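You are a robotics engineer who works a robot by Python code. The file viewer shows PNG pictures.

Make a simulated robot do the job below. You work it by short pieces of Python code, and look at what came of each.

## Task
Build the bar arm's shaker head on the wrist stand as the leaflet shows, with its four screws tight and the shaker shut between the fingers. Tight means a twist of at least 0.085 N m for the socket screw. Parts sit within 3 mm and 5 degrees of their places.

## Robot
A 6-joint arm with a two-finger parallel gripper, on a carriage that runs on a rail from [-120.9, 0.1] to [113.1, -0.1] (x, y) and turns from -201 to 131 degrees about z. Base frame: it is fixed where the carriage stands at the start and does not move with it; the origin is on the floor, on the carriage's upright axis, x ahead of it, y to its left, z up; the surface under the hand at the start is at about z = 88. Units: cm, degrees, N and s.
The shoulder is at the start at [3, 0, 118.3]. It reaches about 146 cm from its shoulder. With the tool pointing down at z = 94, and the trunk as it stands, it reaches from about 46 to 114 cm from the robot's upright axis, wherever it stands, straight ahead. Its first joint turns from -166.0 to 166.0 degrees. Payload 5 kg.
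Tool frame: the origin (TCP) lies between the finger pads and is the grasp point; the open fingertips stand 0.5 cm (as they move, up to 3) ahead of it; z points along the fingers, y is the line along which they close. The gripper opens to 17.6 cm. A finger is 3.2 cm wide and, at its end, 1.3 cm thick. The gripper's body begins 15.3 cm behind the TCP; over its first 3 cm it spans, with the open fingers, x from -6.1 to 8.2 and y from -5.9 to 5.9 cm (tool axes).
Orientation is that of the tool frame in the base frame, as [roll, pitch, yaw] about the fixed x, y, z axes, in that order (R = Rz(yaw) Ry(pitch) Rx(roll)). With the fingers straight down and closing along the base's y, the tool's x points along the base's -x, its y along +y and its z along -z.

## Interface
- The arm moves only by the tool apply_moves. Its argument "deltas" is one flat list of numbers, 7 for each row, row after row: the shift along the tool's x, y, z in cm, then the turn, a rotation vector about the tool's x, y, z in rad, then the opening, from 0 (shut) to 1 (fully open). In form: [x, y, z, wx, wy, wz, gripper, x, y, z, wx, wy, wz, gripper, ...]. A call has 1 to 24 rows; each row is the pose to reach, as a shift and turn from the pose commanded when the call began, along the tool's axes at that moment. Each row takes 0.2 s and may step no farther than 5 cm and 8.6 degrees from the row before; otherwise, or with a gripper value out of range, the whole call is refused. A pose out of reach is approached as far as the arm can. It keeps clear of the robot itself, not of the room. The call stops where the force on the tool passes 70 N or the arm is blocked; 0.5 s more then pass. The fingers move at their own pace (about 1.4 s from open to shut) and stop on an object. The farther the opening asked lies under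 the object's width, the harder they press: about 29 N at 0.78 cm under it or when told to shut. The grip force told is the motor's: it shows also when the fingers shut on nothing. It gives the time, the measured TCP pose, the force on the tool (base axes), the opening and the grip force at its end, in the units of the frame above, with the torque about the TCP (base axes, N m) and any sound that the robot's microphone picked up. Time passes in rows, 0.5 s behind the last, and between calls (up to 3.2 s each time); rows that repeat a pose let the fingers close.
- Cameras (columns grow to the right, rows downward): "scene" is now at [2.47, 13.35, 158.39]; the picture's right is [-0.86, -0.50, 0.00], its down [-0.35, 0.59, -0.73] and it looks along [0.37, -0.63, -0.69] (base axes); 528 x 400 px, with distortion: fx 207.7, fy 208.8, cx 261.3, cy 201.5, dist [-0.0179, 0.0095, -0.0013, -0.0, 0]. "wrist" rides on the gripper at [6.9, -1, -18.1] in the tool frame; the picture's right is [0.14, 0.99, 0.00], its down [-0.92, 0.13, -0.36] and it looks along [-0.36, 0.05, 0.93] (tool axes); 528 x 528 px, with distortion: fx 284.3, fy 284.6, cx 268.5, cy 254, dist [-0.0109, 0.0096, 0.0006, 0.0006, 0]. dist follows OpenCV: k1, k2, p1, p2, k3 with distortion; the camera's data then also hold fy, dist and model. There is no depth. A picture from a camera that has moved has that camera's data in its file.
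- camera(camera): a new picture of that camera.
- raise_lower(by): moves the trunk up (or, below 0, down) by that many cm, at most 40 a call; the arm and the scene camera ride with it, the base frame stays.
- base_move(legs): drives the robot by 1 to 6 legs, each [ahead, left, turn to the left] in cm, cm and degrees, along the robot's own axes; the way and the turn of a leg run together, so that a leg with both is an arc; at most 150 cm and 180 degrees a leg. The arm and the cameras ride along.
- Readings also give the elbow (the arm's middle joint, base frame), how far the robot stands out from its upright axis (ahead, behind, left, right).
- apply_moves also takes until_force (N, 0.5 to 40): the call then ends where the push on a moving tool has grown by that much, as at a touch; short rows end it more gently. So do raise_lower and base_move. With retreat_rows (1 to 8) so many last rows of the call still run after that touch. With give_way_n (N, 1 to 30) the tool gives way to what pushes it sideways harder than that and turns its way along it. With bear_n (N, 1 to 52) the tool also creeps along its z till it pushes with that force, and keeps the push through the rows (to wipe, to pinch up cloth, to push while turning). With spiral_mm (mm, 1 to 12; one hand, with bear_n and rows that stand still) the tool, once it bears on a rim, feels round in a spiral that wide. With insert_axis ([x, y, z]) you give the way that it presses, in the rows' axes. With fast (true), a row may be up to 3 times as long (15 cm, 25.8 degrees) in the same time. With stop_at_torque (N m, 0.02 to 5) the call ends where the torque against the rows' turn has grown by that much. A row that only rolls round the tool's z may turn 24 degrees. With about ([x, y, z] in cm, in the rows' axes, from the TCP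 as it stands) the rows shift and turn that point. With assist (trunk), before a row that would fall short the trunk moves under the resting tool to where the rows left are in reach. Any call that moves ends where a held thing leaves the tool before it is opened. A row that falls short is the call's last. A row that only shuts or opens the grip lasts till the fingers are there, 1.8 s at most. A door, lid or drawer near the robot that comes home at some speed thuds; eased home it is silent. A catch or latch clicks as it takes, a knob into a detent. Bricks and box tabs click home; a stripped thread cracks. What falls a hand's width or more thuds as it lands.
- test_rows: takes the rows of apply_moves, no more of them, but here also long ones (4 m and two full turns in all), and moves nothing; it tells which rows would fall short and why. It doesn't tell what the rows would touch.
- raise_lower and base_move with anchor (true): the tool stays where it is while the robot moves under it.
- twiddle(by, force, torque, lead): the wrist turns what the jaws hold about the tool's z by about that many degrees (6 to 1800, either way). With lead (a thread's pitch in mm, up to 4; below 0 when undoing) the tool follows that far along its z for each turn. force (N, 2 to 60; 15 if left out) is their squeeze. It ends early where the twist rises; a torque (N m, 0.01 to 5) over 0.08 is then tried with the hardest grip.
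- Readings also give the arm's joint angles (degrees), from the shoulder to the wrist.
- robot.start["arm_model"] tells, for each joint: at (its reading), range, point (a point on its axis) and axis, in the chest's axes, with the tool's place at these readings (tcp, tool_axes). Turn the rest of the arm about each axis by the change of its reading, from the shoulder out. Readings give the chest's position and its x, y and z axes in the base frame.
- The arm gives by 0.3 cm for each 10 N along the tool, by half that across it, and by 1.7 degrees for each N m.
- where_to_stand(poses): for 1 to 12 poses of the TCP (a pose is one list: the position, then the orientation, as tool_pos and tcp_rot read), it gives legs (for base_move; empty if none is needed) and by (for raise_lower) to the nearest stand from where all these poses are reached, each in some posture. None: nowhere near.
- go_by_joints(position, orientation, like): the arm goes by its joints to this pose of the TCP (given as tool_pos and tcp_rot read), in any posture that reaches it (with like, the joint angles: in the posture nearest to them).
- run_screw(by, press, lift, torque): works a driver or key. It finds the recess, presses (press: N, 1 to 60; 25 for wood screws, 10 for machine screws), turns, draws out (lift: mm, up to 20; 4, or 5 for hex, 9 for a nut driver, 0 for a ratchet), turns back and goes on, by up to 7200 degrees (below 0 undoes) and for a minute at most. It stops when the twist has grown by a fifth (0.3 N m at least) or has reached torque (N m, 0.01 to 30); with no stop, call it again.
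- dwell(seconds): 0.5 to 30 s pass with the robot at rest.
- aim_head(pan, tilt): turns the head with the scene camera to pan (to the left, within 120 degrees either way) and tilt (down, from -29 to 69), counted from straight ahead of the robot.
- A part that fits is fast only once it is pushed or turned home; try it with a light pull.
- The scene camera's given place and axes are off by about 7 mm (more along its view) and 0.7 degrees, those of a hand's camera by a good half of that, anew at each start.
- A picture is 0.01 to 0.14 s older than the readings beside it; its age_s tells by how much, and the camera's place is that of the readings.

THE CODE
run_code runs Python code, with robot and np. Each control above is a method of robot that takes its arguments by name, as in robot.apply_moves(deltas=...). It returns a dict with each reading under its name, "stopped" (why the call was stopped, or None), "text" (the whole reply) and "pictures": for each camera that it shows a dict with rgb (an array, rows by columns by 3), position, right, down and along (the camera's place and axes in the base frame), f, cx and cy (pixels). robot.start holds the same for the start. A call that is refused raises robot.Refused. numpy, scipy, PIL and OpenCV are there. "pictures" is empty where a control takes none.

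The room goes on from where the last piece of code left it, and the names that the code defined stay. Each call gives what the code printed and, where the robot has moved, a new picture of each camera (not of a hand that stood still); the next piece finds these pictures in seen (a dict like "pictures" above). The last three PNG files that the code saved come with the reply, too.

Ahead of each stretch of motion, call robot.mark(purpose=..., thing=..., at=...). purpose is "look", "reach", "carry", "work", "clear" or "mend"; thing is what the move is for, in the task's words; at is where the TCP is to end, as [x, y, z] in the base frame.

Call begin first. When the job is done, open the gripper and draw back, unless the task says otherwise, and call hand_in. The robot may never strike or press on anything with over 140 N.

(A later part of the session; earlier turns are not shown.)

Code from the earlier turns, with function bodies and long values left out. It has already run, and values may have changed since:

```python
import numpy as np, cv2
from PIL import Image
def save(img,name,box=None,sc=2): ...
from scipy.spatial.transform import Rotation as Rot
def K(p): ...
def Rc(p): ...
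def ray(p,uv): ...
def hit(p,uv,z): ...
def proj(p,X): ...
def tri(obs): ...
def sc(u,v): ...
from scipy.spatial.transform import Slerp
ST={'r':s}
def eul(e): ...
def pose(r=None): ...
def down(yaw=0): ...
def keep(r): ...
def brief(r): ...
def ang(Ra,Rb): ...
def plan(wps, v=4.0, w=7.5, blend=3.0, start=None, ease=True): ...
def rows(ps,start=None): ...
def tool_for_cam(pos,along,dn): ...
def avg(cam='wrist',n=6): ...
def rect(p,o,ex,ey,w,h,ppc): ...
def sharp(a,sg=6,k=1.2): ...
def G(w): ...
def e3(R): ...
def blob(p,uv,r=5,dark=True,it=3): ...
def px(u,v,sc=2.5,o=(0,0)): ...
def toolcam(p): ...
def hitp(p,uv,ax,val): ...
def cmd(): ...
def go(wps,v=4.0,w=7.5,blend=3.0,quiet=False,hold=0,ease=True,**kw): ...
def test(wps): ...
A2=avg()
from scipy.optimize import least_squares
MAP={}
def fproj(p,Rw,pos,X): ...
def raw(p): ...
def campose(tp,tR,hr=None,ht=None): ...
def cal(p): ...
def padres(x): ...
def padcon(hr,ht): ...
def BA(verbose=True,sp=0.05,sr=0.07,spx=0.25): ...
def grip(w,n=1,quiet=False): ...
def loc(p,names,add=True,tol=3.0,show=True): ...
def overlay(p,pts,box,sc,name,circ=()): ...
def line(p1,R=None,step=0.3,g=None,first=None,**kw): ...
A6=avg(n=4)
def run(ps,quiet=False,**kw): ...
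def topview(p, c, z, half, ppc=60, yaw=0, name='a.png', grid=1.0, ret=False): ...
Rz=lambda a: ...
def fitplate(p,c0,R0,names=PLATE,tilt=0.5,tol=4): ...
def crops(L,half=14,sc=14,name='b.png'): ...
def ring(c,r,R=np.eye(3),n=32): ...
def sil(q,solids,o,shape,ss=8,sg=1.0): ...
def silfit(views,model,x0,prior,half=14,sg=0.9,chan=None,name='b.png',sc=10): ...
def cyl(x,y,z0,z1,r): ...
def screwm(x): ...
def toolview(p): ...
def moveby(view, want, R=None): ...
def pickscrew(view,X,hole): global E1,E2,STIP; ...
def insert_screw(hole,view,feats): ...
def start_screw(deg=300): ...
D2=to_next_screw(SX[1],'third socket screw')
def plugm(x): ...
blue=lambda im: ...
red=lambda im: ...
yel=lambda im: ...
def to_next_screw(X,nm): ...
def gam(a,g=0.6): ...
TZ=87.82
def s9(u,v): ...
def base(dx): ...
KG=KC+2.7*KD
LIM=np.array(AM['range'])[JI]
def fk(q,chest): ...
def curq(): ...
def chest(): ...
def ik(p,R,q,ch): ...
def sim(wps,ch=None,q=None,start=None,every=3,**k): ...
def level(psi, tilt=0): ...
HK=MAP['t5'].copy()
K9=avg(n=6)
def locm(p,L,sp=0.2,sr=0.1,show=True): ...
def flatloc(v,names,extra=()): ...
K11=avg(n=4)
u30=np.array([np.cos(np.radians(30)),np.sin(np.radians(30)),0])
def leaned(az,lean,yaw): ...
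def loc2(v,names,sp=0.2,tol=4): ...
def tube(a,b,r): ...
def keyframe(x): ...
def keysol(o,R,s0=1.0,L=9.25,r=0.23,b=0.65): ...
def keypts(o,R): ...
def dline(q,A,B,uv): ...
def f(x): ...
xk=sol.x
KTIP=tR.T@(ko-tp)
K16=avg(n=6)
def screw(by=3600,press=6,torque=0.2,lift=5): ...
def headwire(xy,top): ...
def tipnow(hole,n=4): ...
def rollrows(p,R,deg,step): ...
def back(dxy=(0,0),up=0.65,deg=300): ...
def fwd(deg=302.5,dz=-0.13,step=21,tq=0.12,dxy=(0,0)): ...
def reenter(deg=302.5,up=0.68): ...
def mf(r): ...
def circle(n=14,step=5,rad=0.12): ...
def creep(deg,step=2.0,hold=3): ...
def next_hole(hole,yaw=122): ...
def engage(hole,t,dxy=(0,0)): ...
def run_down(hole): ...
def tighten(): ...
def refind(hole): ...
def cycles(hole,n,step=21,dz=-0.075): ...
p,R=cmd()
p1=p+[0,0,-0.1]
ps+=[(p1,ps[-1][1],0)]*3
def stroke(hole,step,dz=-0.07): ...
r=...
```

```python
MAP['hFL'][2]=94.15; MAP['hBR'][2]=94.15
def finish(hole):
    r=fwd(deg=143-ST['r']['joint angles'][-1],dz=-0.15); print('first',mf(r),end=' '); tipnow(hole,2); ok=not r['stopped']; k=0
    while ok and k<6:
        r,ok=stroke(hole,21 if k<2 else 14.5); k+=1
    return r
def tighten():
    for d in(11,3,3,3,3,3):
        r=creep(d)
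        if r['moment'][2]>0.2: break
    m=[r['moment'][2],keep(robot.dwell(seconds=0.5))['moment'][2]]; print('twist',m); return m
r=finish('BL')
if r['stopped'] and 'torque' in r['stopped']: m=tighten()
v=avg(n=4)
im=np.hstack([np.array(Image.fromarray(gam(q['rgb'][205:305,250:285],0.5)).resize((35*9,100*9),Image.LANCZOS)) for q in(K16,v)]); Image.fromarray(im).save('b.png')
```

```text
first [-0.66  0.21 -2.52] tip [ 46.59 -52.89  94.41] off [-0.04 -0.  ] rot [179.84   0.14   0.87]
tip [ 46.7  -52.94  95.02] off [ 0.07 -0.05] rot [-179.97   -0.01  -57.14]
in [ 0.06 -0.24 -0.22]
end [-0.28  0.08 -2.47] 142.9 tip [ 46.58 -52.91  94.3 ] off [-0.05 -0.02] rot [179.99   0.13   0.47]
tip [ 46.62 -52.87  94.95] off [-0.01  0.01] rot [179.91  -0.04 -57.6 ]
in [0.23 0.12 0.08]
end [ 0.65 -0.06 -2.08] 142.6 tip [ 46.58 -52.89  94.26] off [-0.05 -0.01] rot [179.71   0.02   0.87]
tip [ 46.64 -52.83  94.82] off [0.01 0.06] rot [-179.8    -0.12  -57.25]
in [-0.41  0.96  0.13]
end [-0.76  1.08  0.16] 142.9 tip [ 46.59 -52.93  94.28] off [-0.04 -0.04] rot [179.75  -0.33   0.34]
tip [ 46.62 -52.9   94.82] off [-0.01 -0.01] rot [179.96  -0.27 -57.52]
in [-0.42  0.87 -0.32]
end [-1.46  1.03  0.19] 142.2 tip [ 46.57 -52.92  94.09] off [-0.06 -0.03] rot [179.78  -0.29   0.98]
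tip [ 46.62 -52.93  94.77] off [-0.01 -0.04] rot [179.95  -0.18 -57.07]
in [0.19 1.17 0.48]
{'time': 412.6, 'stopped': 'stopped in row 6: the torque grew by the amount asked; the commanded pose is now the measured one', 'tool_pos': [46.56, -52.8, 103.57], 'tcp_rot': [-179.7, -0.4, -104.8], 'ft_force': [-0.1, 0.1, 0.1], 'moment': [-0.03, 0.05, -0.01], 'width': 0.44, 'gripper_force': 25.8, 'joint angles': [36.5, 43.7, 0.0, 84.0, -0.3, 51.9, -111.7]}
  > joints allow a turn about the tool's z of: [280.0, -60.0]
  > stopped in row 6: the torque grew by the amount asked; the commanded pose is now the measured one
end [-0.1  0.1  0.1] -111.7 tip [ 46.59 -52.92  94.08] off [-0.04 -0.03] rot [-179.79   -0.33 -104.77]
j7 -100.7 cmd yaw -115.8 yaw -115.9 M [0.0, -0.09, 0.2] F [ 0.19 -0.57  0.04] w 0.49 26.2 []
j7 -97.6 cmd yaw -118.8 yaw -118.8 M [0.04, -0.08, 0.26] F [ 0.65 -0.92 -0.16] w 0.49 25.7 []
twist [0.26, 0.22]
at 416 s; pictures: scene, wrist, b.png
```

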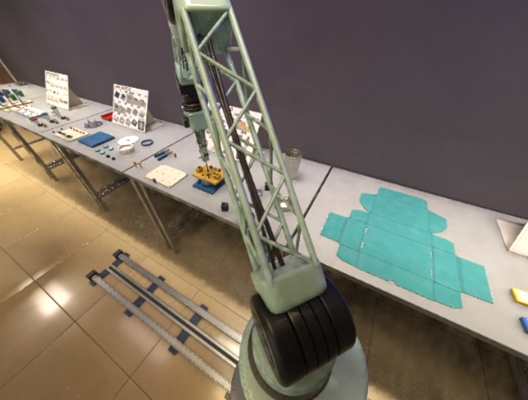

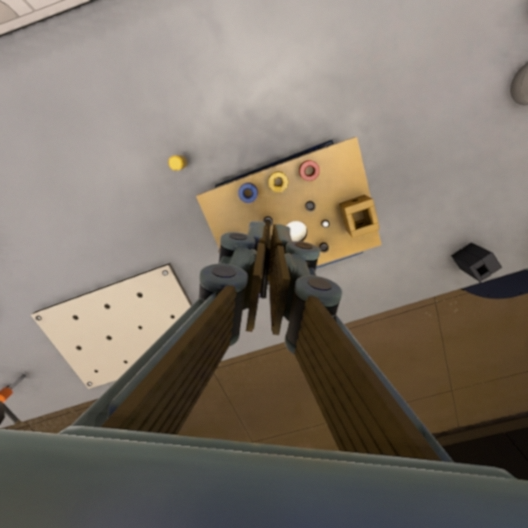

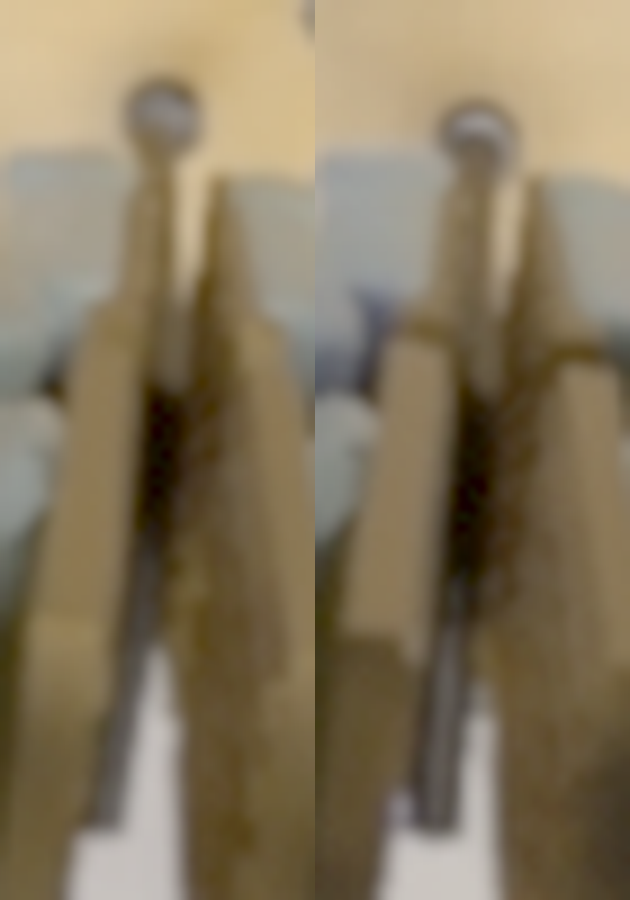

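```python
MAP['hBL'][2]=94.15
v,t=next_hole('FR',121); d=-(t-MAP['sFR'])[:2]
r,t=engage('FR',t,np.clip(d,-0.15,0.15))
```

```text
{'time': 418.8, 'stopped': None, 'tool_pos': [42.36, -48.54, 104.78], 'tcp_rot': [179.6, 0.3, -59.2], 'ft_force': [-0.3, -0.7, 0.2], 'moment': [0.03, 0.01, 0.0], 'width': 0.45, 'gripper_force': 25.7, 'joint angles': [35.9, 39.0, 0.0, 92.5, -0.2, 48.9, -156.5]}
  > joints allow a turn about the tool's z of: [330.0, -10.0]
tip [ 42.31 -48.46  95.35] off [ 0.09 -0.  ] rot [179.63   0.32 -59.35]
[-0.69 -0.46  7.13] -81.7 tip [ 42.21 -48.49  94.64] off [-0.01 -0.03] rot [ 179.95   -0.14 -134.24]
at 423 s; pictures: scene, wrist
```

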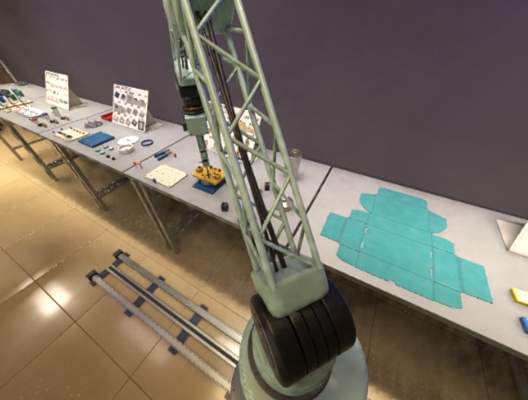

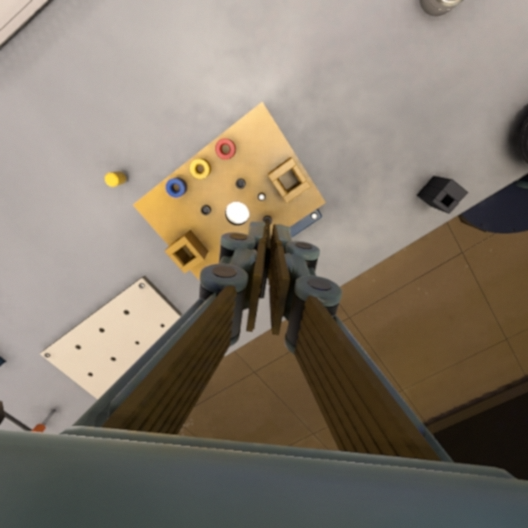

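```python
p,R=cmd(); ST['cmd']=(p,R); run([(p+[0.0,0.02,0.03],R,0)],quiet=True)
r=circle(16,4.5,0.09); print(mf(r),r['joint angles'][-1]); v,t=tipnow('FR')
if mf(r)[2]<2.5 and not r['stopped']:
    r=finish('FR')
    if r['stopped'] and 'torque' in r['stopped']: m=tighten()
```

```text
[ 0.5 -0.4  0.8] -9.9
tip [ 42.21 -48.48  94.44] off [-0.02 -0.02] rot [179.93  -0.05 153.83]
first [-0.57 -0.09  3.  ] tip [ 42.24 -48.5   94.41] off [ 0.02 -0.04] rot [179.9    0.02   0.71]
tip [ 42.21 -48.51  95.01] off [-0.01 -0.05] rot [179.75  -0.1  -57.2 ]
in [-0.69  0.    1.19]
end [-1.09 -0.64  0.38] 142.1 tip [ 42.26 -48.47  94.33] off [ 0.04 -0.02] rot [-179.73   -0.33    1.27]
tip [ 42.26 -48.45  94.89] off [0.04 0.01] rot [179.83   0.11 -56.58]
in [ 0.43 -0.99  1.25]
end [ 0.94 -1.61  0.46] 143.2 tip [ 42.24 -48.46  94.28] off [0.01 0.  ] rot [179.82   0.16   0.98]
tip [ 42.21 -48.43  94.86] off [-0.01  0.03] rot [179.66  -0.14 -56.99]
in [0.72 0.25 0.33]
end [ 0.35 -0.17  0.28] 142.5 tip [ 42.24 -48.49  94.15] off [ 0.02 -0.03] rot [-179.98    0.04    1.38]
tip [ 42.22 -48.44  94.72] off [0.   0.02] rot [-179.95    0.2   -56.81]
in [ 0.1  -0.26  0.33]
end [-0.32 -0.17 -0.34] 142.6 tip [ 42.25 -48.49  94.08] off [ 0.03 -0.03] rot [-179.86   -0.07    0.98]
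tip [ 42.22 -48.47  94.71] off [-0.   -0.01] rot [179.7    0.41 -57.16]
in [ 0.23 -0.29 -0.17]
{'time': 477.6, 'stopped': 'stopped in row 6: the torque grew by the amount asked; the commanded pose is now the measured one', 'tool_pos': [42.19, -48.52, 103.58], 'tcp_rot': [179.8, 0.2, -103.5], 'ft_force': [-0.1, 0.6, 0.8], 'moment': [0.05, 0.01, -0.02], 'width': 0.45, 'gripper_force': 25.5, 'joint angles': [36.0, 39.6, 0.0, 93.3, 0.1, 47.4, -112.7]}
  > joints allow a turn about the tool's z of: [280.0, -60.0]
  > stopped in row 6: the torque grew by the amount asked; the commanded pose is now the measured one
end [-0.1  0.6  0.8] -112.7 tip [ 42.21 -48.48  94.02] off [-0.02 -0.02] rot [ 179.73    0.19 -103.54]
j7 -101.9 cmd yaw -114.5 yaw -114.5 M [0.03, -0.07, 0.22] F [-0.33 -0.21 -0.18] w 0.53 26.2 []
twist [0.22, 0.17]
at 480 s; pictures: scene, wrist
```

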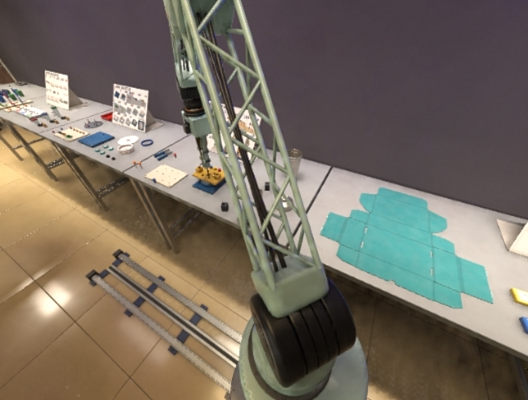

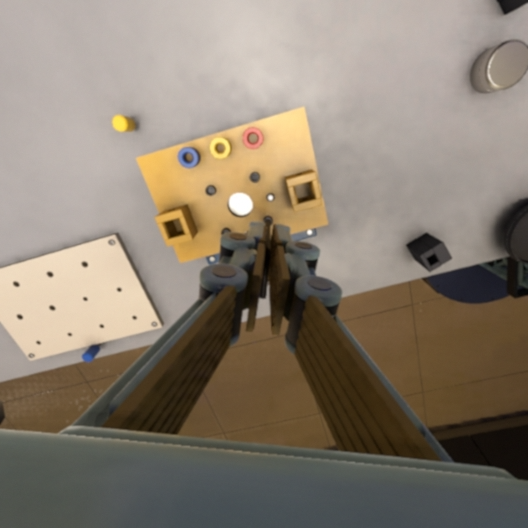

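```python
MAP['hFR'][2]=94.15
p,R=cmd(); R1=R@Rz(-7)
robot.mark(purpose='carry',thing='hex key',at=[63.9,-43.7,97.5])
r=run([(p,R1,0),(p+[0,0,0.3],R1,0),(p+[0,0,1.0],R1,0)],quiet=True)
tgt=HK+[0.05,0,0.7+9.6]
r=go([(p+[0.3,0.3,3.8],R1,0),(np.r_[60,-44.3,107.0],down(35),0),(tgt+[0,0,3],down(30),0),(tgt,down(30),0)],v=3,blend=1.5)
v=avg(n=4); tp,tR=loc2(v,['t1','t2','t3','tb1','tb2','b3','t6'],sp=0.12); t=tp+tR@KTIP; print(t,HK)
overlay(v,[],(248,198,288,238),14,'a.png',[(HK,0.3),(t,0.22,(0,0,255))])
```

```text
{'time': 483.8, 'stopped': None, 'tool_pos': [64.0, -43.76, 98.98], 'tcp_rot': [-179.9, 0.1, -150.0], 'ft_force': [-0.7, -0.7, -0.6], 'moment': [-0.04, -0.07, 0.01], 'width': 0.48, 'gripper_force': 25.7, 'joint angles': [26.3, 54.7, 0.0, 65.7, 0.0, 59.6, -56.3]}
  > joints allow a turn about the tool's z of: [220.0, -110.0]
['t1', 't2', 't3', 'tb1', 'tb2', 'b3', 't6']
fit [ 63.98 -43.78  98.97] d [-0.04  0.   -0.11] [-0.03 -0.06  0.02] [0.18 0.13 0.11 0.27 0.36 0.07 1.46]
[ 64.03 -43.78  89.38] [ 63.92 -43.69  88.69]
at 484 s; pictures: scene, wrist, a.png
```

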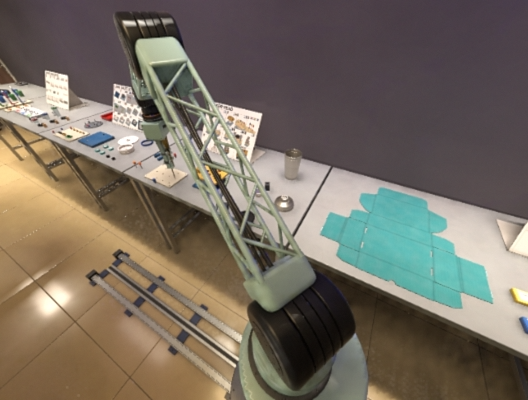

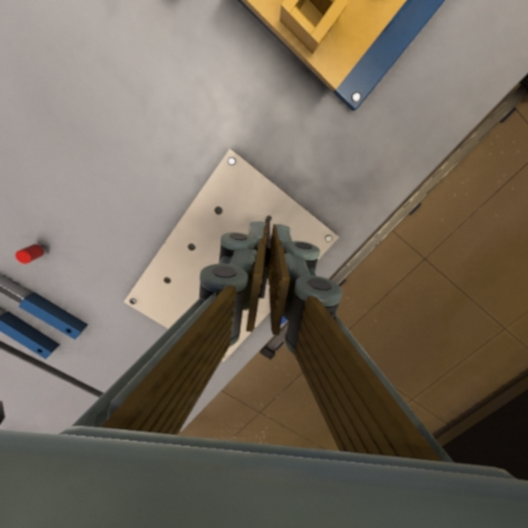

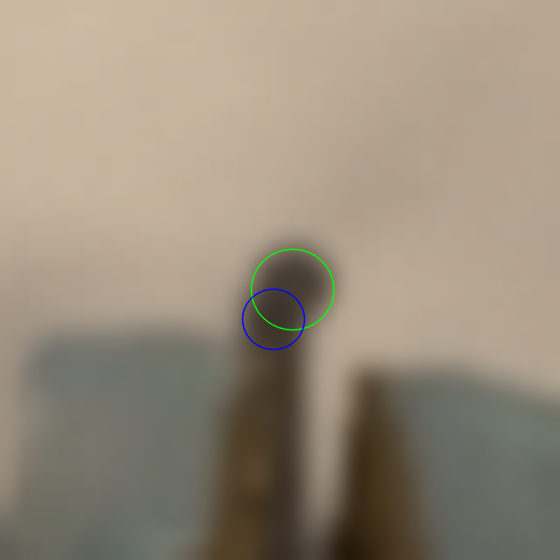

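```python
p,R=cmd(); d=HK-t; d[2]=0
r=line(p+d+[0,0,87.9-t[2]],first=p+d+[0,0,-0.15],step=0.2,until_force=4)
if not r['stopped'] or r['tool_pos'][2]<97.75:
    p,R=cmd(); piv=p+R[:,2]*9.2; ps=[]
    for a in(1.5,3,4.5,5.5):
        Rl=leaned(30,a,30); ps.append((piv-Rl[:,2]*9.2,Rl,0))
    robot.mark(purpose='clear',thing='hex key',at=[65.2,-43,101.5])
    ps+=[ps[-1],ps[-1][:2]+(G(1.0),),ps[-1][:2]+(G(2.0),)]
    r=run(ps)
    K20=avg(n=6); tp,tR=loc2(K20,['t1','t2','t3','tb1','tb2','b3'],sp=0.12); save(K20['rgb'],'a.png',box=(230,200,310,320),sc=8)
```

```text
{'time': 485.7, 'stopped': None, 'tool_pos': [63.94, -43.68, 97.34], 'tcp_rot': [179.9, 0.0, -150.0], 'ft_force': [-1.4, 1.5, -1.4], 'moment': [0.04, -0.02, 0.07], 'width': 0.48, 'gripper_force': 25.2, 'joint angles': [26.3, 55.3, 0.0, 66.3, 0.1, 58.4, -56.4]}
  > joints allow a turn about the tool's z of: [220.0, -110.0]
{'time': 487.6, 'stopped': None, 'tool_pos': [64.66, -43.3, 97.45], 'tcp_rot': [-179.9, -5.4, -150.3], 'ft_force': [-0.5, -0.6, 0.3], 'moment': [0.01, -0.04, 0.0], 'width': 1.98, 'gripper_force': 0.1, 'joint angles': [24.3, 57.7, 0.0, 61.1, -5.0, 64.5, -52.0]}
  > mean force: [0.12, 0.2, -0.12]
  > joints allow a turn about the tool's z of: [220.0, -120.0]
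['t1', 't2', 't3', 'tb1', 'tb2', 'b3']
fit [ 64.7  -43.3   97.42] d [-0.02  0.04 -0.01] [ 0.01 -0.03  0.06] [0.11 0.13 0.1  0.21 0.1  0.15]
at 488 s; pictures: scene, wrist, a.png
```

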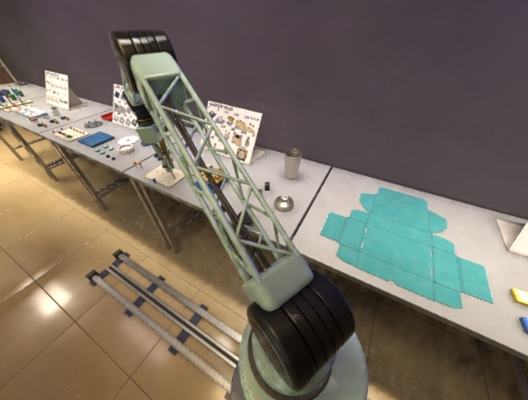

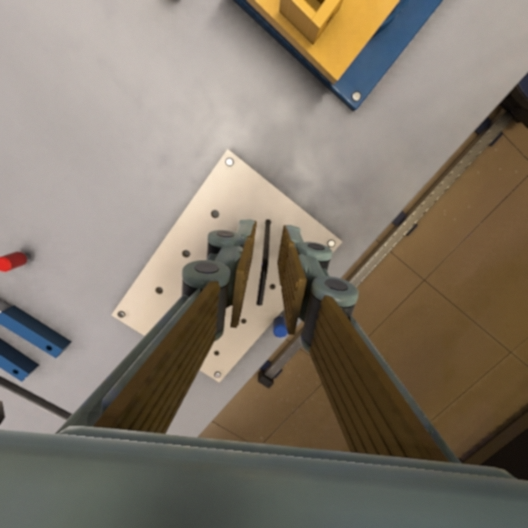

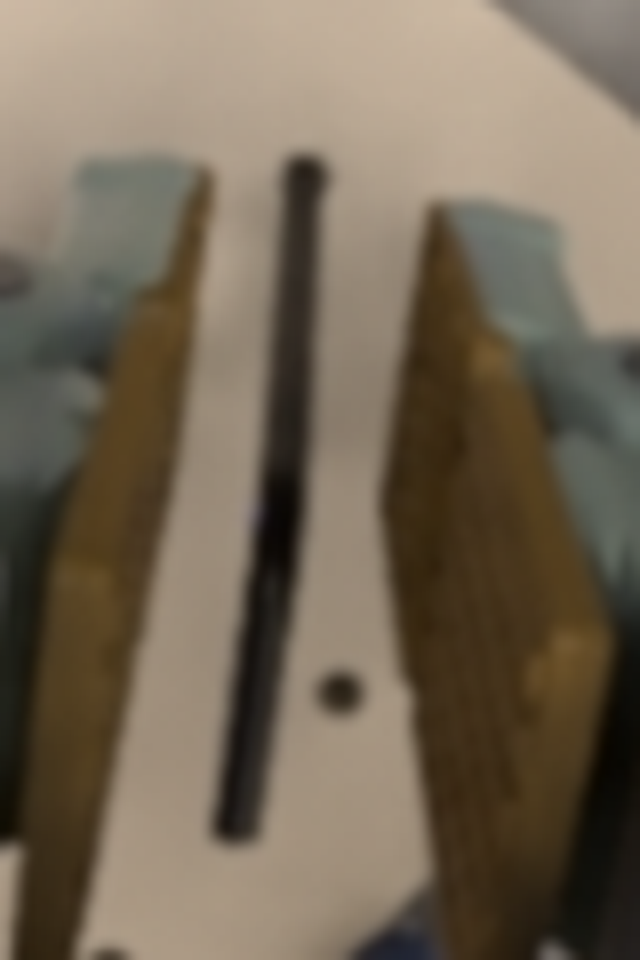

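```python
q20=cal(K20); o20=(230,200)
def f(x):
    P=keypts(*keyframe(x)); ko,kR=keyframe(x); Cn=ko+kR@np.array([0,0,9.25])
    return np.r_[(proj(q20,P[4])[0]-px(235,838,8,o20))/0.5,dline(q20,P[0],P[2],px(289,420,8,o20))/0.2,dline(q20,Cn,P[4],px(268,600,8,o20))/0.2,(x[:2]-HK[:2]+0.04*u30[:2])/0.04,(x[2]-TZ)/0.05]
sol=least_squares(f,xk); xk2=sol.x; print(xk2,sol.fun); ko,kR=keyframe(xk2); print(np.degrees(np.arccos(kR[2,2])))
RH2=np.stack([kR[:,2],-kR[:,0],-kR[:,1]],1); gp=ko+kR[:,2]*6.6; ph=gp-RH2[:,2]*2.55
robot.mark(purpose='reach',thing='hex key',at=[float(x) for x in ph])
p,R=cmd(); Rm=Slerp([0,1],Rot.from_matrix([RH2,R])); pb=ph-RH2[:,2]*2.2
wps=[(p-R[:,2]*4.6,R,G(2.0)),(p-R[:,2]*5.5+[-0.8,0.8,0],Rm(0.8).as_matrix(),G(2.0)),(pb+[-0.3,0.5,5],Rm(0.2).as_matrix(),G(2.2)),(pb,RH2,G(2.2))]
q=sim(wps,v=2.5,w=7.5,blend=1.0,every=3)
r=go(wps,v=2.5,w=7.5,blend=1.0)
K21=avg(n=8); tp,tR=flatloc(K21,['t3','t8','t9','t10']); overlay(K21,[],(195,180,335,350),6,'a.png',[keypts(ko,kR)]); save(K21['rgb'],'b.png',sc=2)
```

```text
[ 63.87 -43.69  87.82  -5.42  10.67  30.16] [-0.38 -0.27 -1.04  0.86 -0.33  0.6   0.08]
11.969871381096453
0 [ 64.7 -43.1  98.8] [ 24.  57.  61.  -5.  66. -52.] step 1 
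3 [ 64.6 -42.5 102.5] [ 21.  55.  62. -15.  66. -52.] step 6 
6 [ 64.  -41.6 102.5] [ 15.  53.  71. -36.  61. -48.] step 7 
9 [ 63.5 -40.6 101.4] [ 10.  53.  82. -59.  58. -39.] step 8 
12 [ 62.9 -39.5 100.3] [  7.  54.  92. -83.  61. -28.] step 8 
15 [ 62.4 -38.5  99.1] [   5.   58.  102. -106.   70.  -20.] step 7 
18 [ 62.7 -38.9  94.9] [   8.   65.  107. -125.   83.  -17.] step 5 
19 [ 62.7 -39.   94.3] [   8.   66.  108. -128.   85.  -17.] step 3 
max step 8.183613973377
{'time': 492.1, 'stopped': None, 'tool_pos': [62.87, -38.94, 94.35], 'tcp_rot': [92.7, -77.8, 27.1], 'ft_force': [0.5, 0.6, 0.4], 'moment': [0.04, 0.05, 0.02], 'width': 2.16, 'gripper_force': 0.1, 'joint angles': [8.0, 65.8, 0.0, 107.4, -127.7, 85.2, -17.6]}
  > joints allow a turn about the tool's z of: [190.0, -150.0]
fit [ 62.63 -38.7   94.22] d [-0.22  0.19 -0.08] [ 0.02  0.01 -0.01] [0.12 0.06 0.09]
at 492 s; pictures: scene, wrist, a.png, b.png
```

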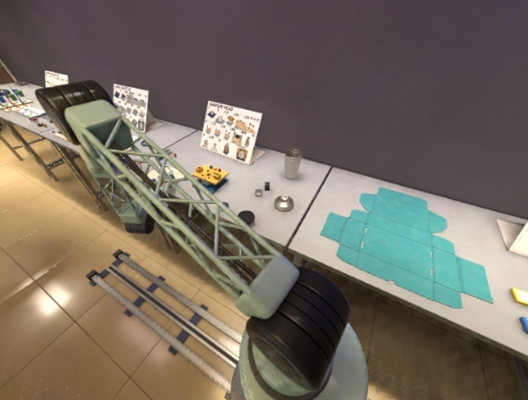

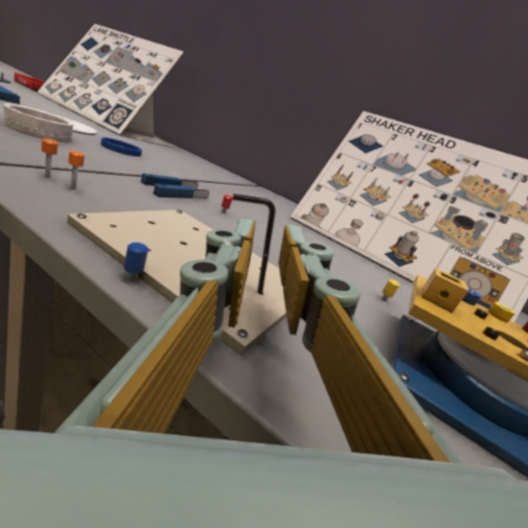

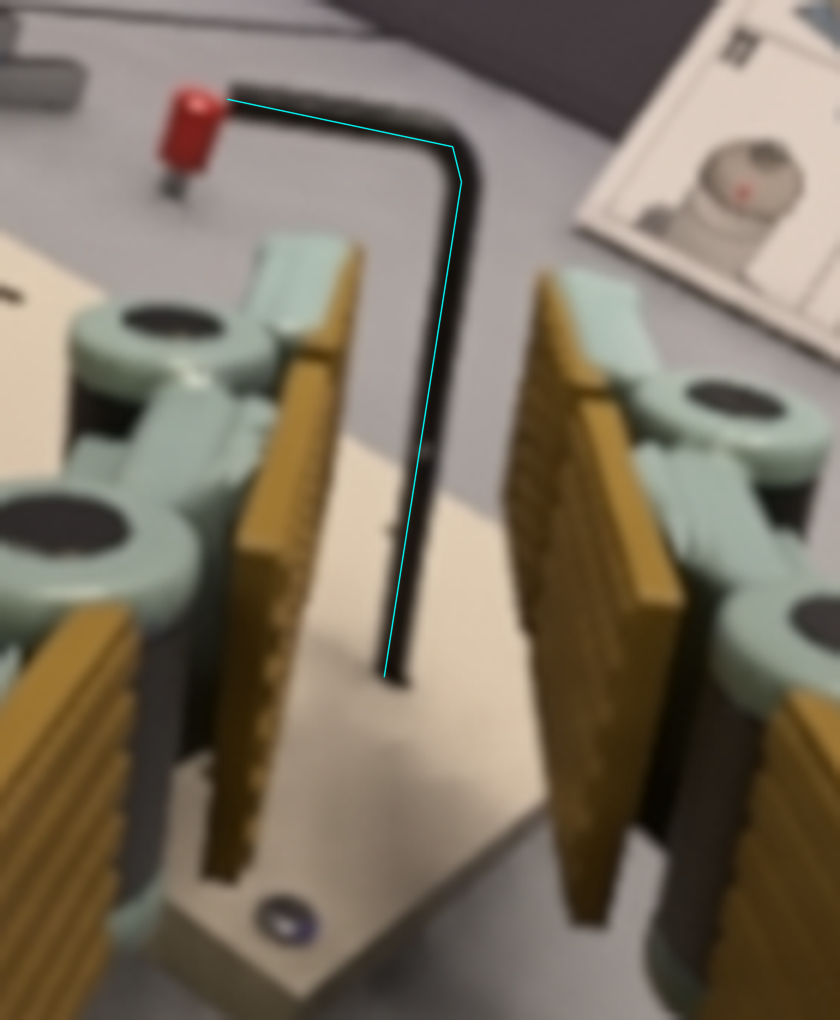

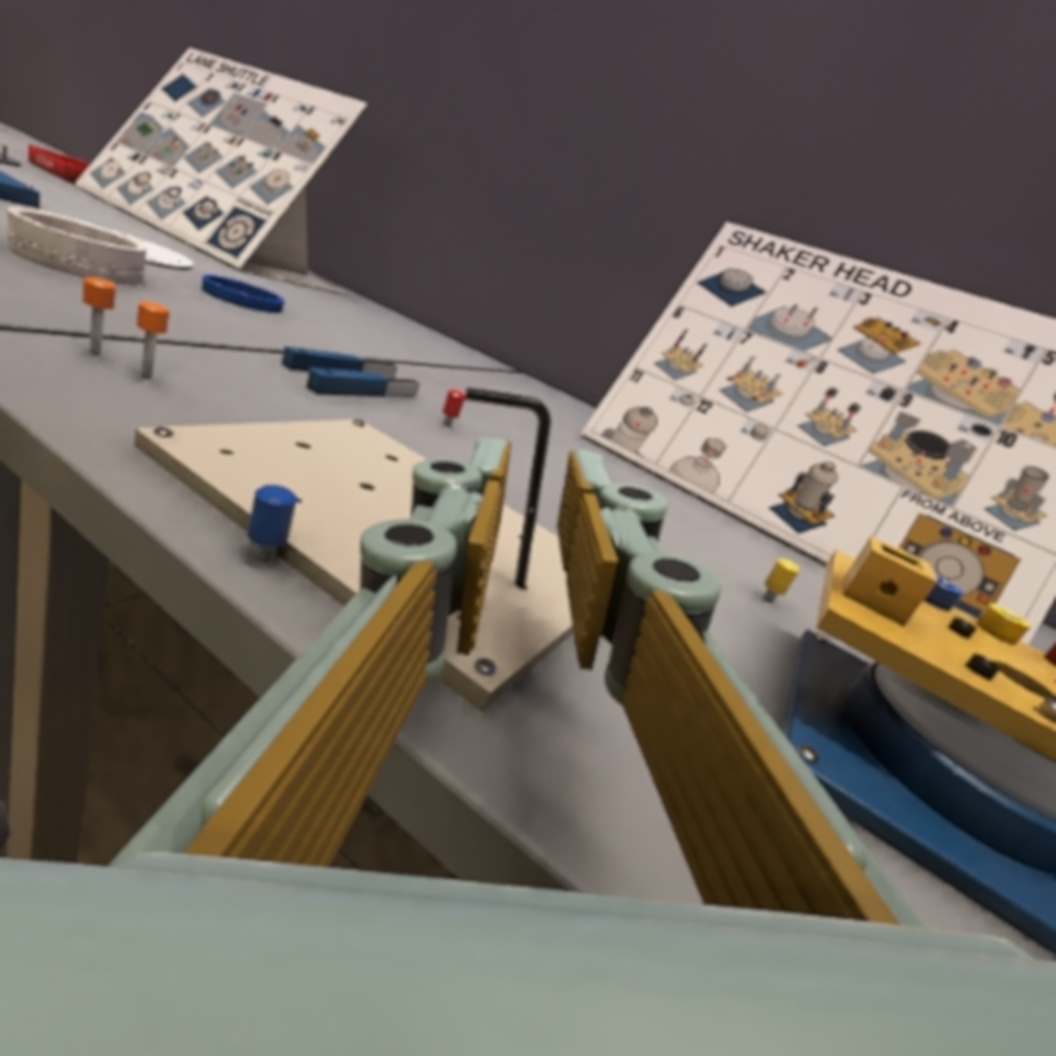

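```python
tp,tR=flatloc(K21,['t3','t8','t9','t7'],[('tb2',px(286,921,6,(195,180))),('b3',px(809,754,2))])
g21=dict(K21); g21['rgb']=gam(K21['rgb'],0.6)
def hw(xy,top): return [(np.r_[xy,top],0.43),(np.r_[xy,top-0.5],0.43,(255,0,0))]
overlay(g21,[],(462,295,528,365),15,'a.png',hw(MAP['sFL'][:2],94.32)+hw(MAP['sBL'][:2],94.32))
p,R=cmd(); tg=moveby(K21,ph)+0.05*RH2[:,1]
r=go([(tg,None,G(1.5))],v=1.0,quiet=True); r=grip(0.1)
K22=avg(n=4); tp,tR=flatloc(K22,['t3','t8','t9','t7','t10']); print('tip in tool',tR.T@(ko-tp),'corner',tR.T@(ko+9.25*kR[:,2]-tp))
im=np.hstack([np.array(Image.fromarray(gam(q['rgb'][190:330,215:305])).resize((90*6,140*6),Image.LANCZOS)) for q in(K11,K22)]); Image.fromarray(im).save('b.png')
```

```text
fit [ 62.7  -38.79  94.16] d [-0.15  0.11 -0.14] [-0.03 -0.01  0.06] [0.3  0.03 0.28 0.09 0.59 0.23]
{'time': 494.5, 'stopped': None, 'tool_pos': [63.93, -41.13, 94.48], 'tcp_rot': [92.4, -78.0, 27.3], 'ft_force': [2.1, 0.4, -0.6], 'moment': [0.03, -0.1, 0.04], 'width': 0.59, 'gripper_force': 26.7, 'joint angles': [9.6, 66.0, 0.0, 105.4, -128.9, 84.1, -18.7]}
  > mean force: [1.03, 0.12, 0.09]
  > joints allow a turn about the tool's z of: [190.0, -150.0]
fit [ 63.77 -40.93  94.29] d [-0.19  0.17 -0.21] [ 0.01  0.   -0.01] [0.07 0.04 0.05 0.05]
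tip in tool [-6.57 -0.1   2.51] corner [ 2.68 -0.08  2.52]
at 495 s; pictures: scene, wrist, a.png, b.png
```

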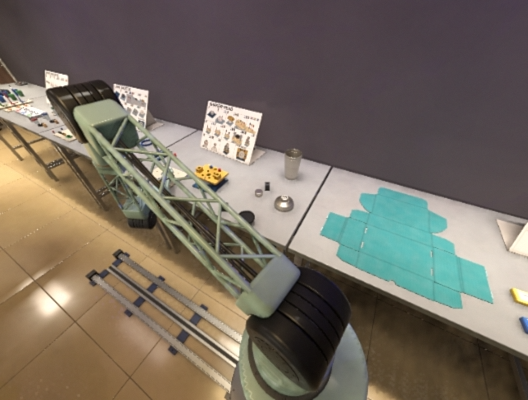

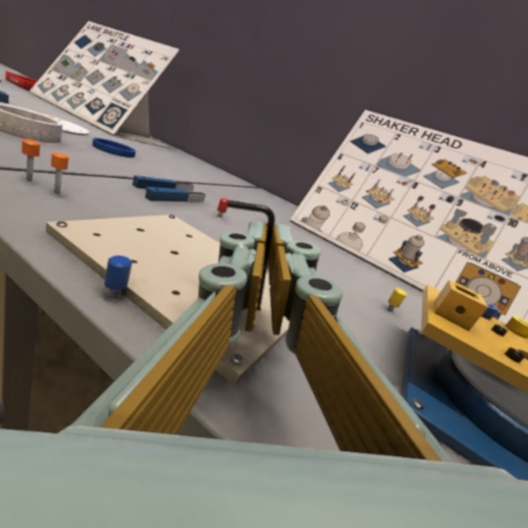

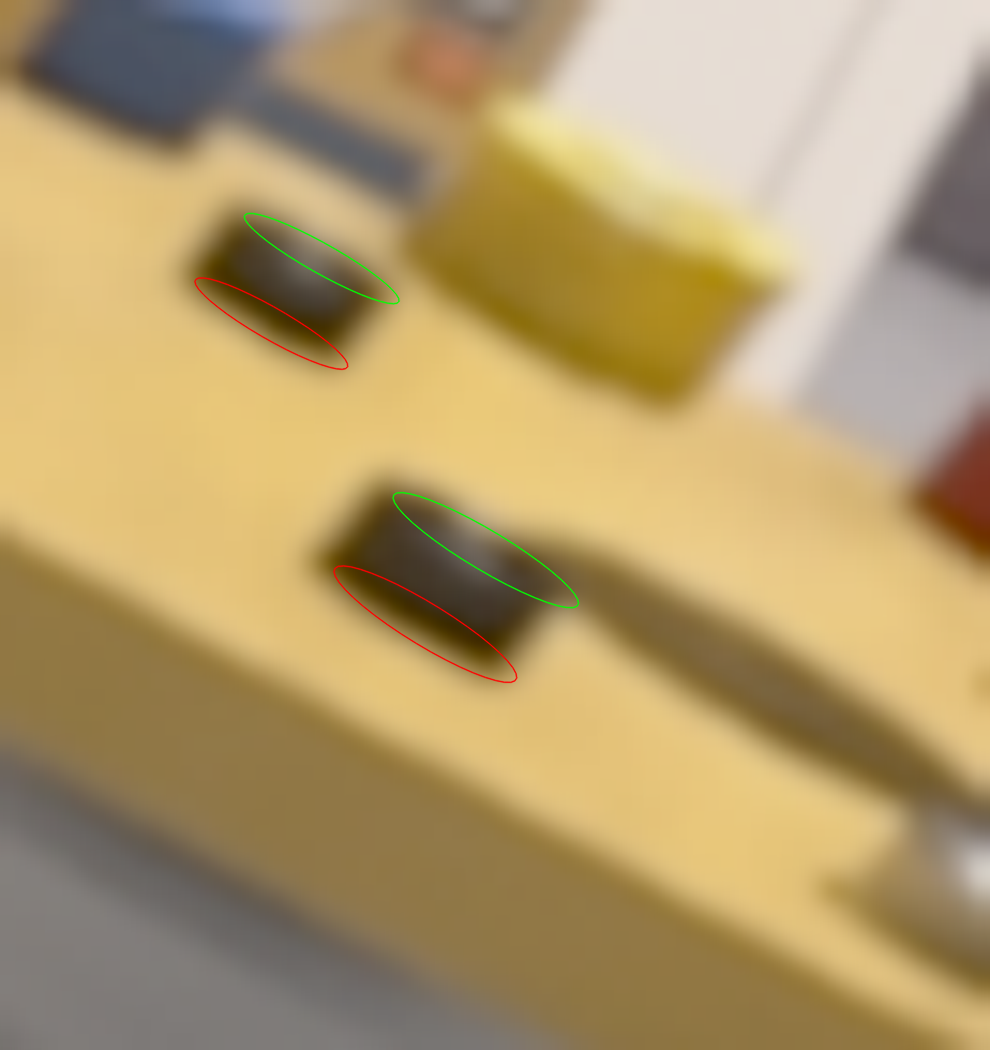

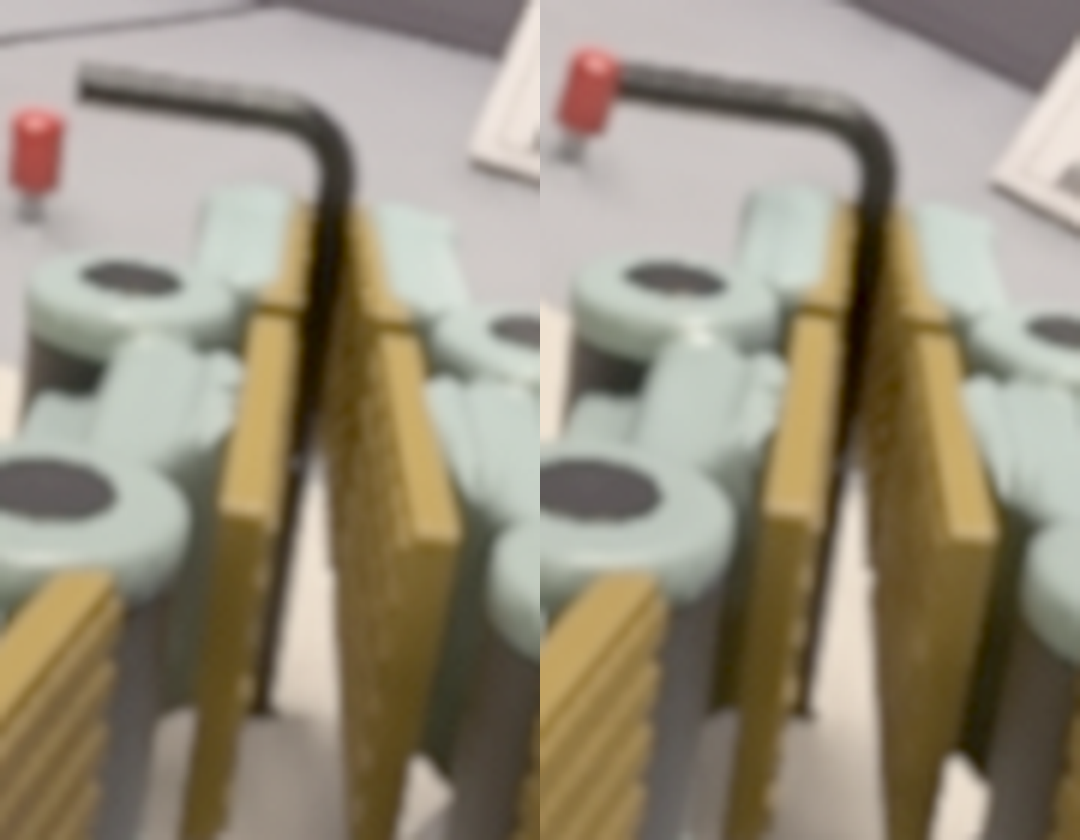

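```python
PZ=93.8
robot.mark(purpose='carry',thing='hex key',at=[1.8,-38.25,90.85])
p,R=cmd()
r=go([(p+R[:,0]*1.4,R,None)],v=0.8,quiet=True)
pk=np.array([1.82,-38.26,92.0])
wps=[(p+R[:,0]*6+[-1,0.5,0],level(-60,8),None),([36,-39,105],level(-85,55),None),([14,-39,104],level(-125,82),None),(pk+[0,0,7],down(15),None),(pk,down(6.5),None)]
q=sim(wps,v=3.5,w=6.5,blend=2.0,every=6)
r=go(wps,v=3.5,w=6.5,blend=2.0)
if not r['stopped']:
    p,R=cmd(); r=line(p+[0,0,-1.3],step=0.2,until_force=3)
v=avg(n=3); topview(v,KG,TZ+0.3,(9,5),70,6.5,'a.png');
```

```text
0 [ 64.  -40.7  97. ] [   9.   63.  107. -129.   81.  -17.] step 2 
6 [ 49.5 -39.5 102.8] [  11.   42.  120. -107.   50.  -18.] step 6 
12 [ 30.4 -39.  104.7] [ 23.  28. 125. -60.  31. -54.] step 7 
18 [ 13.4 -39.  103.7] [ 41.  22. 131. -17.  27. -79.] step 6 
24 [  2.2 -38.3  98.9] [ 55.  23. 141.  -1.  16. -70.] step 4 
27 [  1.8 -38.3  92. ] [ 56.  31. 143.  -0.   6. -62.] step 2 
max step 11.084529546536302
{'time': 502.1, 'stopped': None, 'tool_pos': [1.88, -38.1, 91.89], 'tcp_rot': [-179.8, -0.2, -173.7], 'ft_force': [0.3, 0.6, 0.3], 'moment': [-0.05, 0.0, 0.02], 'width': 0.59, 'gripper_force': 27.3, 'joint angles': [55.3, 31.1, 0.0, 143.7, -2.1, 5.0, -59.5]}
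  > joints allow a turn about the tool's z of: [240.0, -110.0]
{'time': 504.3, 'stopped': "stopped in row 7: the force on the tool changed by as much as was asked; the commanded pose now lies on the row's line, as far along as the tool got", 'tool_pos': [1.95, -38.03, 90.63], 'tcp_rot': [-179.9, -0.2, -173.7], 'ft_force': [-1.0, -0.2, 1.0], 'moment': [0.01, -0.04, 0.01], 'width': 0.59, 'gripper_force': 26.7, 'joint angles': [55.3, 32.5, 0.0, 143.9, -2.7, 3.4, -59.0]}
  > joints allow a turn about the tool's z of: [240.0, -120.0]
  > stopped in row 7: the force on the tool changed by as much as was asked; the commanded pose now lies on the row's line, as far along as the tool got
at 504 s; pictures: scene, wrist, a.png
```

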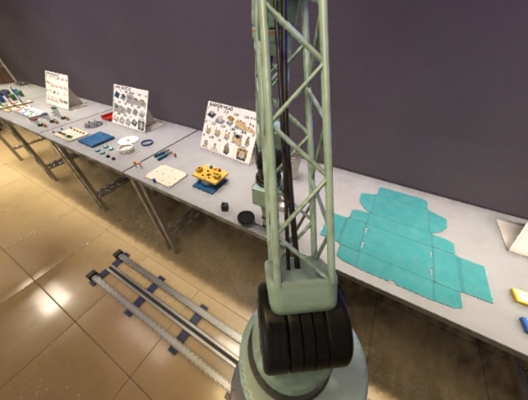

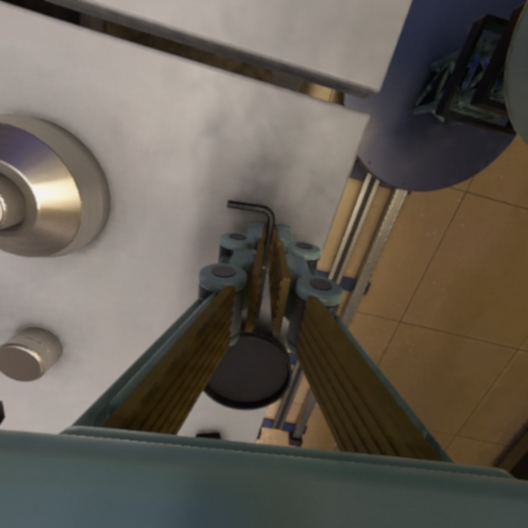

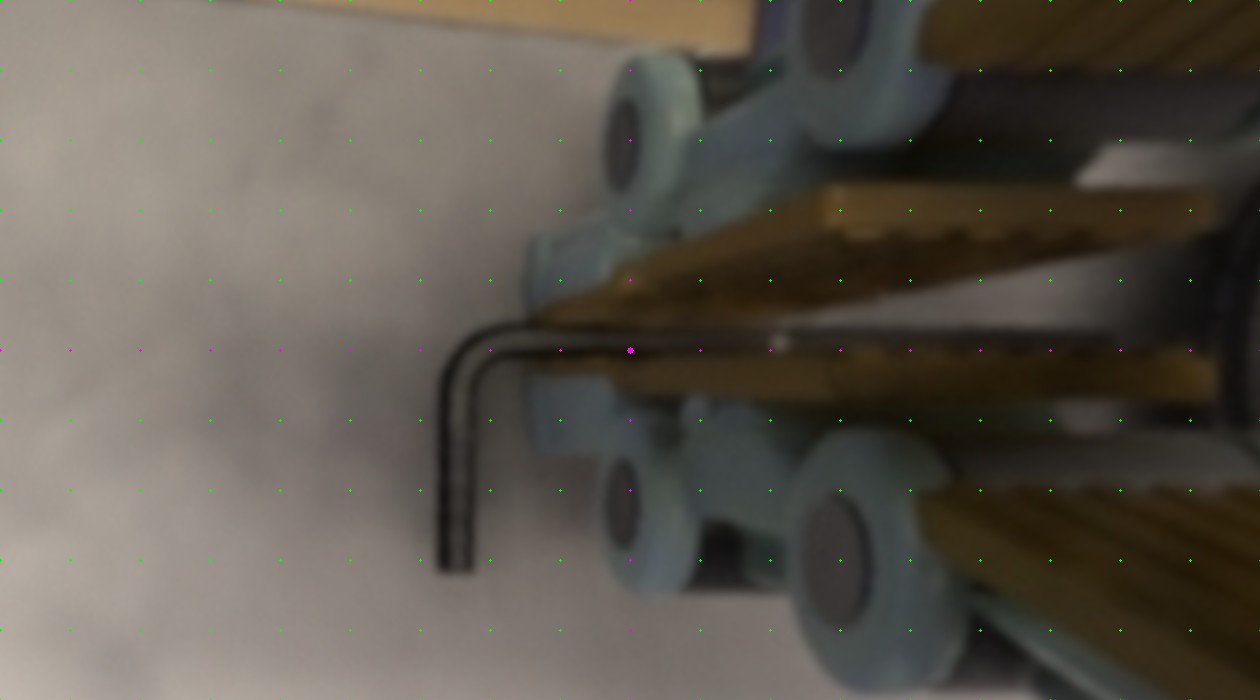

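```python
topview(A6,[90,-58],TZ+1.6,(7,8),60,0,'a.png'); topview(K16,[90,-58],TZ+1.6,(7,8),60,0,'b.png')
for nm,ob in (('pin1',[(K9,px(121,440,2)),(A6,(270,356)),(D2,(42,133))]),('pin2',[(K9,px(69,427,2)),(A6,(275,387)),(A2,px(666,1046))])):
    print(nm,*tri([(cal(a),np.array(b,float)) for a,b in ob]))
RL0=level(-90)
for b,dz in((0,0),(0,12),(-5,8),(3,15)):
    ch=np.array([b,0,118.3+dz]); out=[]
    for P,R_,q0 in(([38.2,-45.5,95.7],RL0,[10,60,120,-120,90,0]),([50.6,-45.5,95.7],RL0,[10,60,120,-120,90,0]),([38.2,-48.5,103],RL0,[10,60,120,-120,90,0]),([93,-58,91.2],down(90),[30,60,50,0,60,-120])):
        q,e=ik(np.array(P),R_,np.array(q0,float),ch); out.append((q.round(0),round(e,2)))
    print(b,dz); [print('   ',*o_) for o_ in out]
print(LIM.T)
```

```text
pin1 [ 90.48 -41.84  91.49] [array([0.1, 0. ]), array([-0. , -0.1]), array([-0.3,  0.1])]
pin2 [ 94.2  -40.84  91.51] [array([-0.2, -0.1]), array([-0.5, -0.4]), array([0.4, 0.3])]
0 0
    [  19.   71.  147. -105.  102.   37.] 0.0
    [  14.   65.  135. -104.   95.   19.] 0.0
    [  23.   61.  150. -110.  102.   30.] 0.0
    [  33.   68.   45.    0.   67. -123.] 0.0
0 12
    [  19.   83.  139. -105.  103.   40.] 0.0
    [  14.   77.  127. -103.   96.   24.] 0.0
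    [  23.   75.  143. -109.  104.   36.] 0.0
    [  33.   74.   45.    0.   61. -123.] 0.0
-5 8
    [  17.   76.  137. -104.   99.   32.] 0.0
    [  13.   72.  125. -103.   94.   16.] 0.0
    [  21.   68.  141. -108.  100.   28.] 0.0
    [  31.   80.   25.    0.   74. -121.] 0.0
3 15
    [  21.   87.  138. -105.  105.   44.] 0.0
    [  15.   81.  128. -104.   97.   28.] 0.0
    [  25.   80.  144. -109.  107.   41.] 0.0
    [  34.   73.   52.    0.   55. -124.] 0.0
[[-164.  -84.    2. -164. -115. -172.]
 [ 164.  118.  147.  164.  115.  172.]]
at 504 s; pictures: a.png, b.png
```

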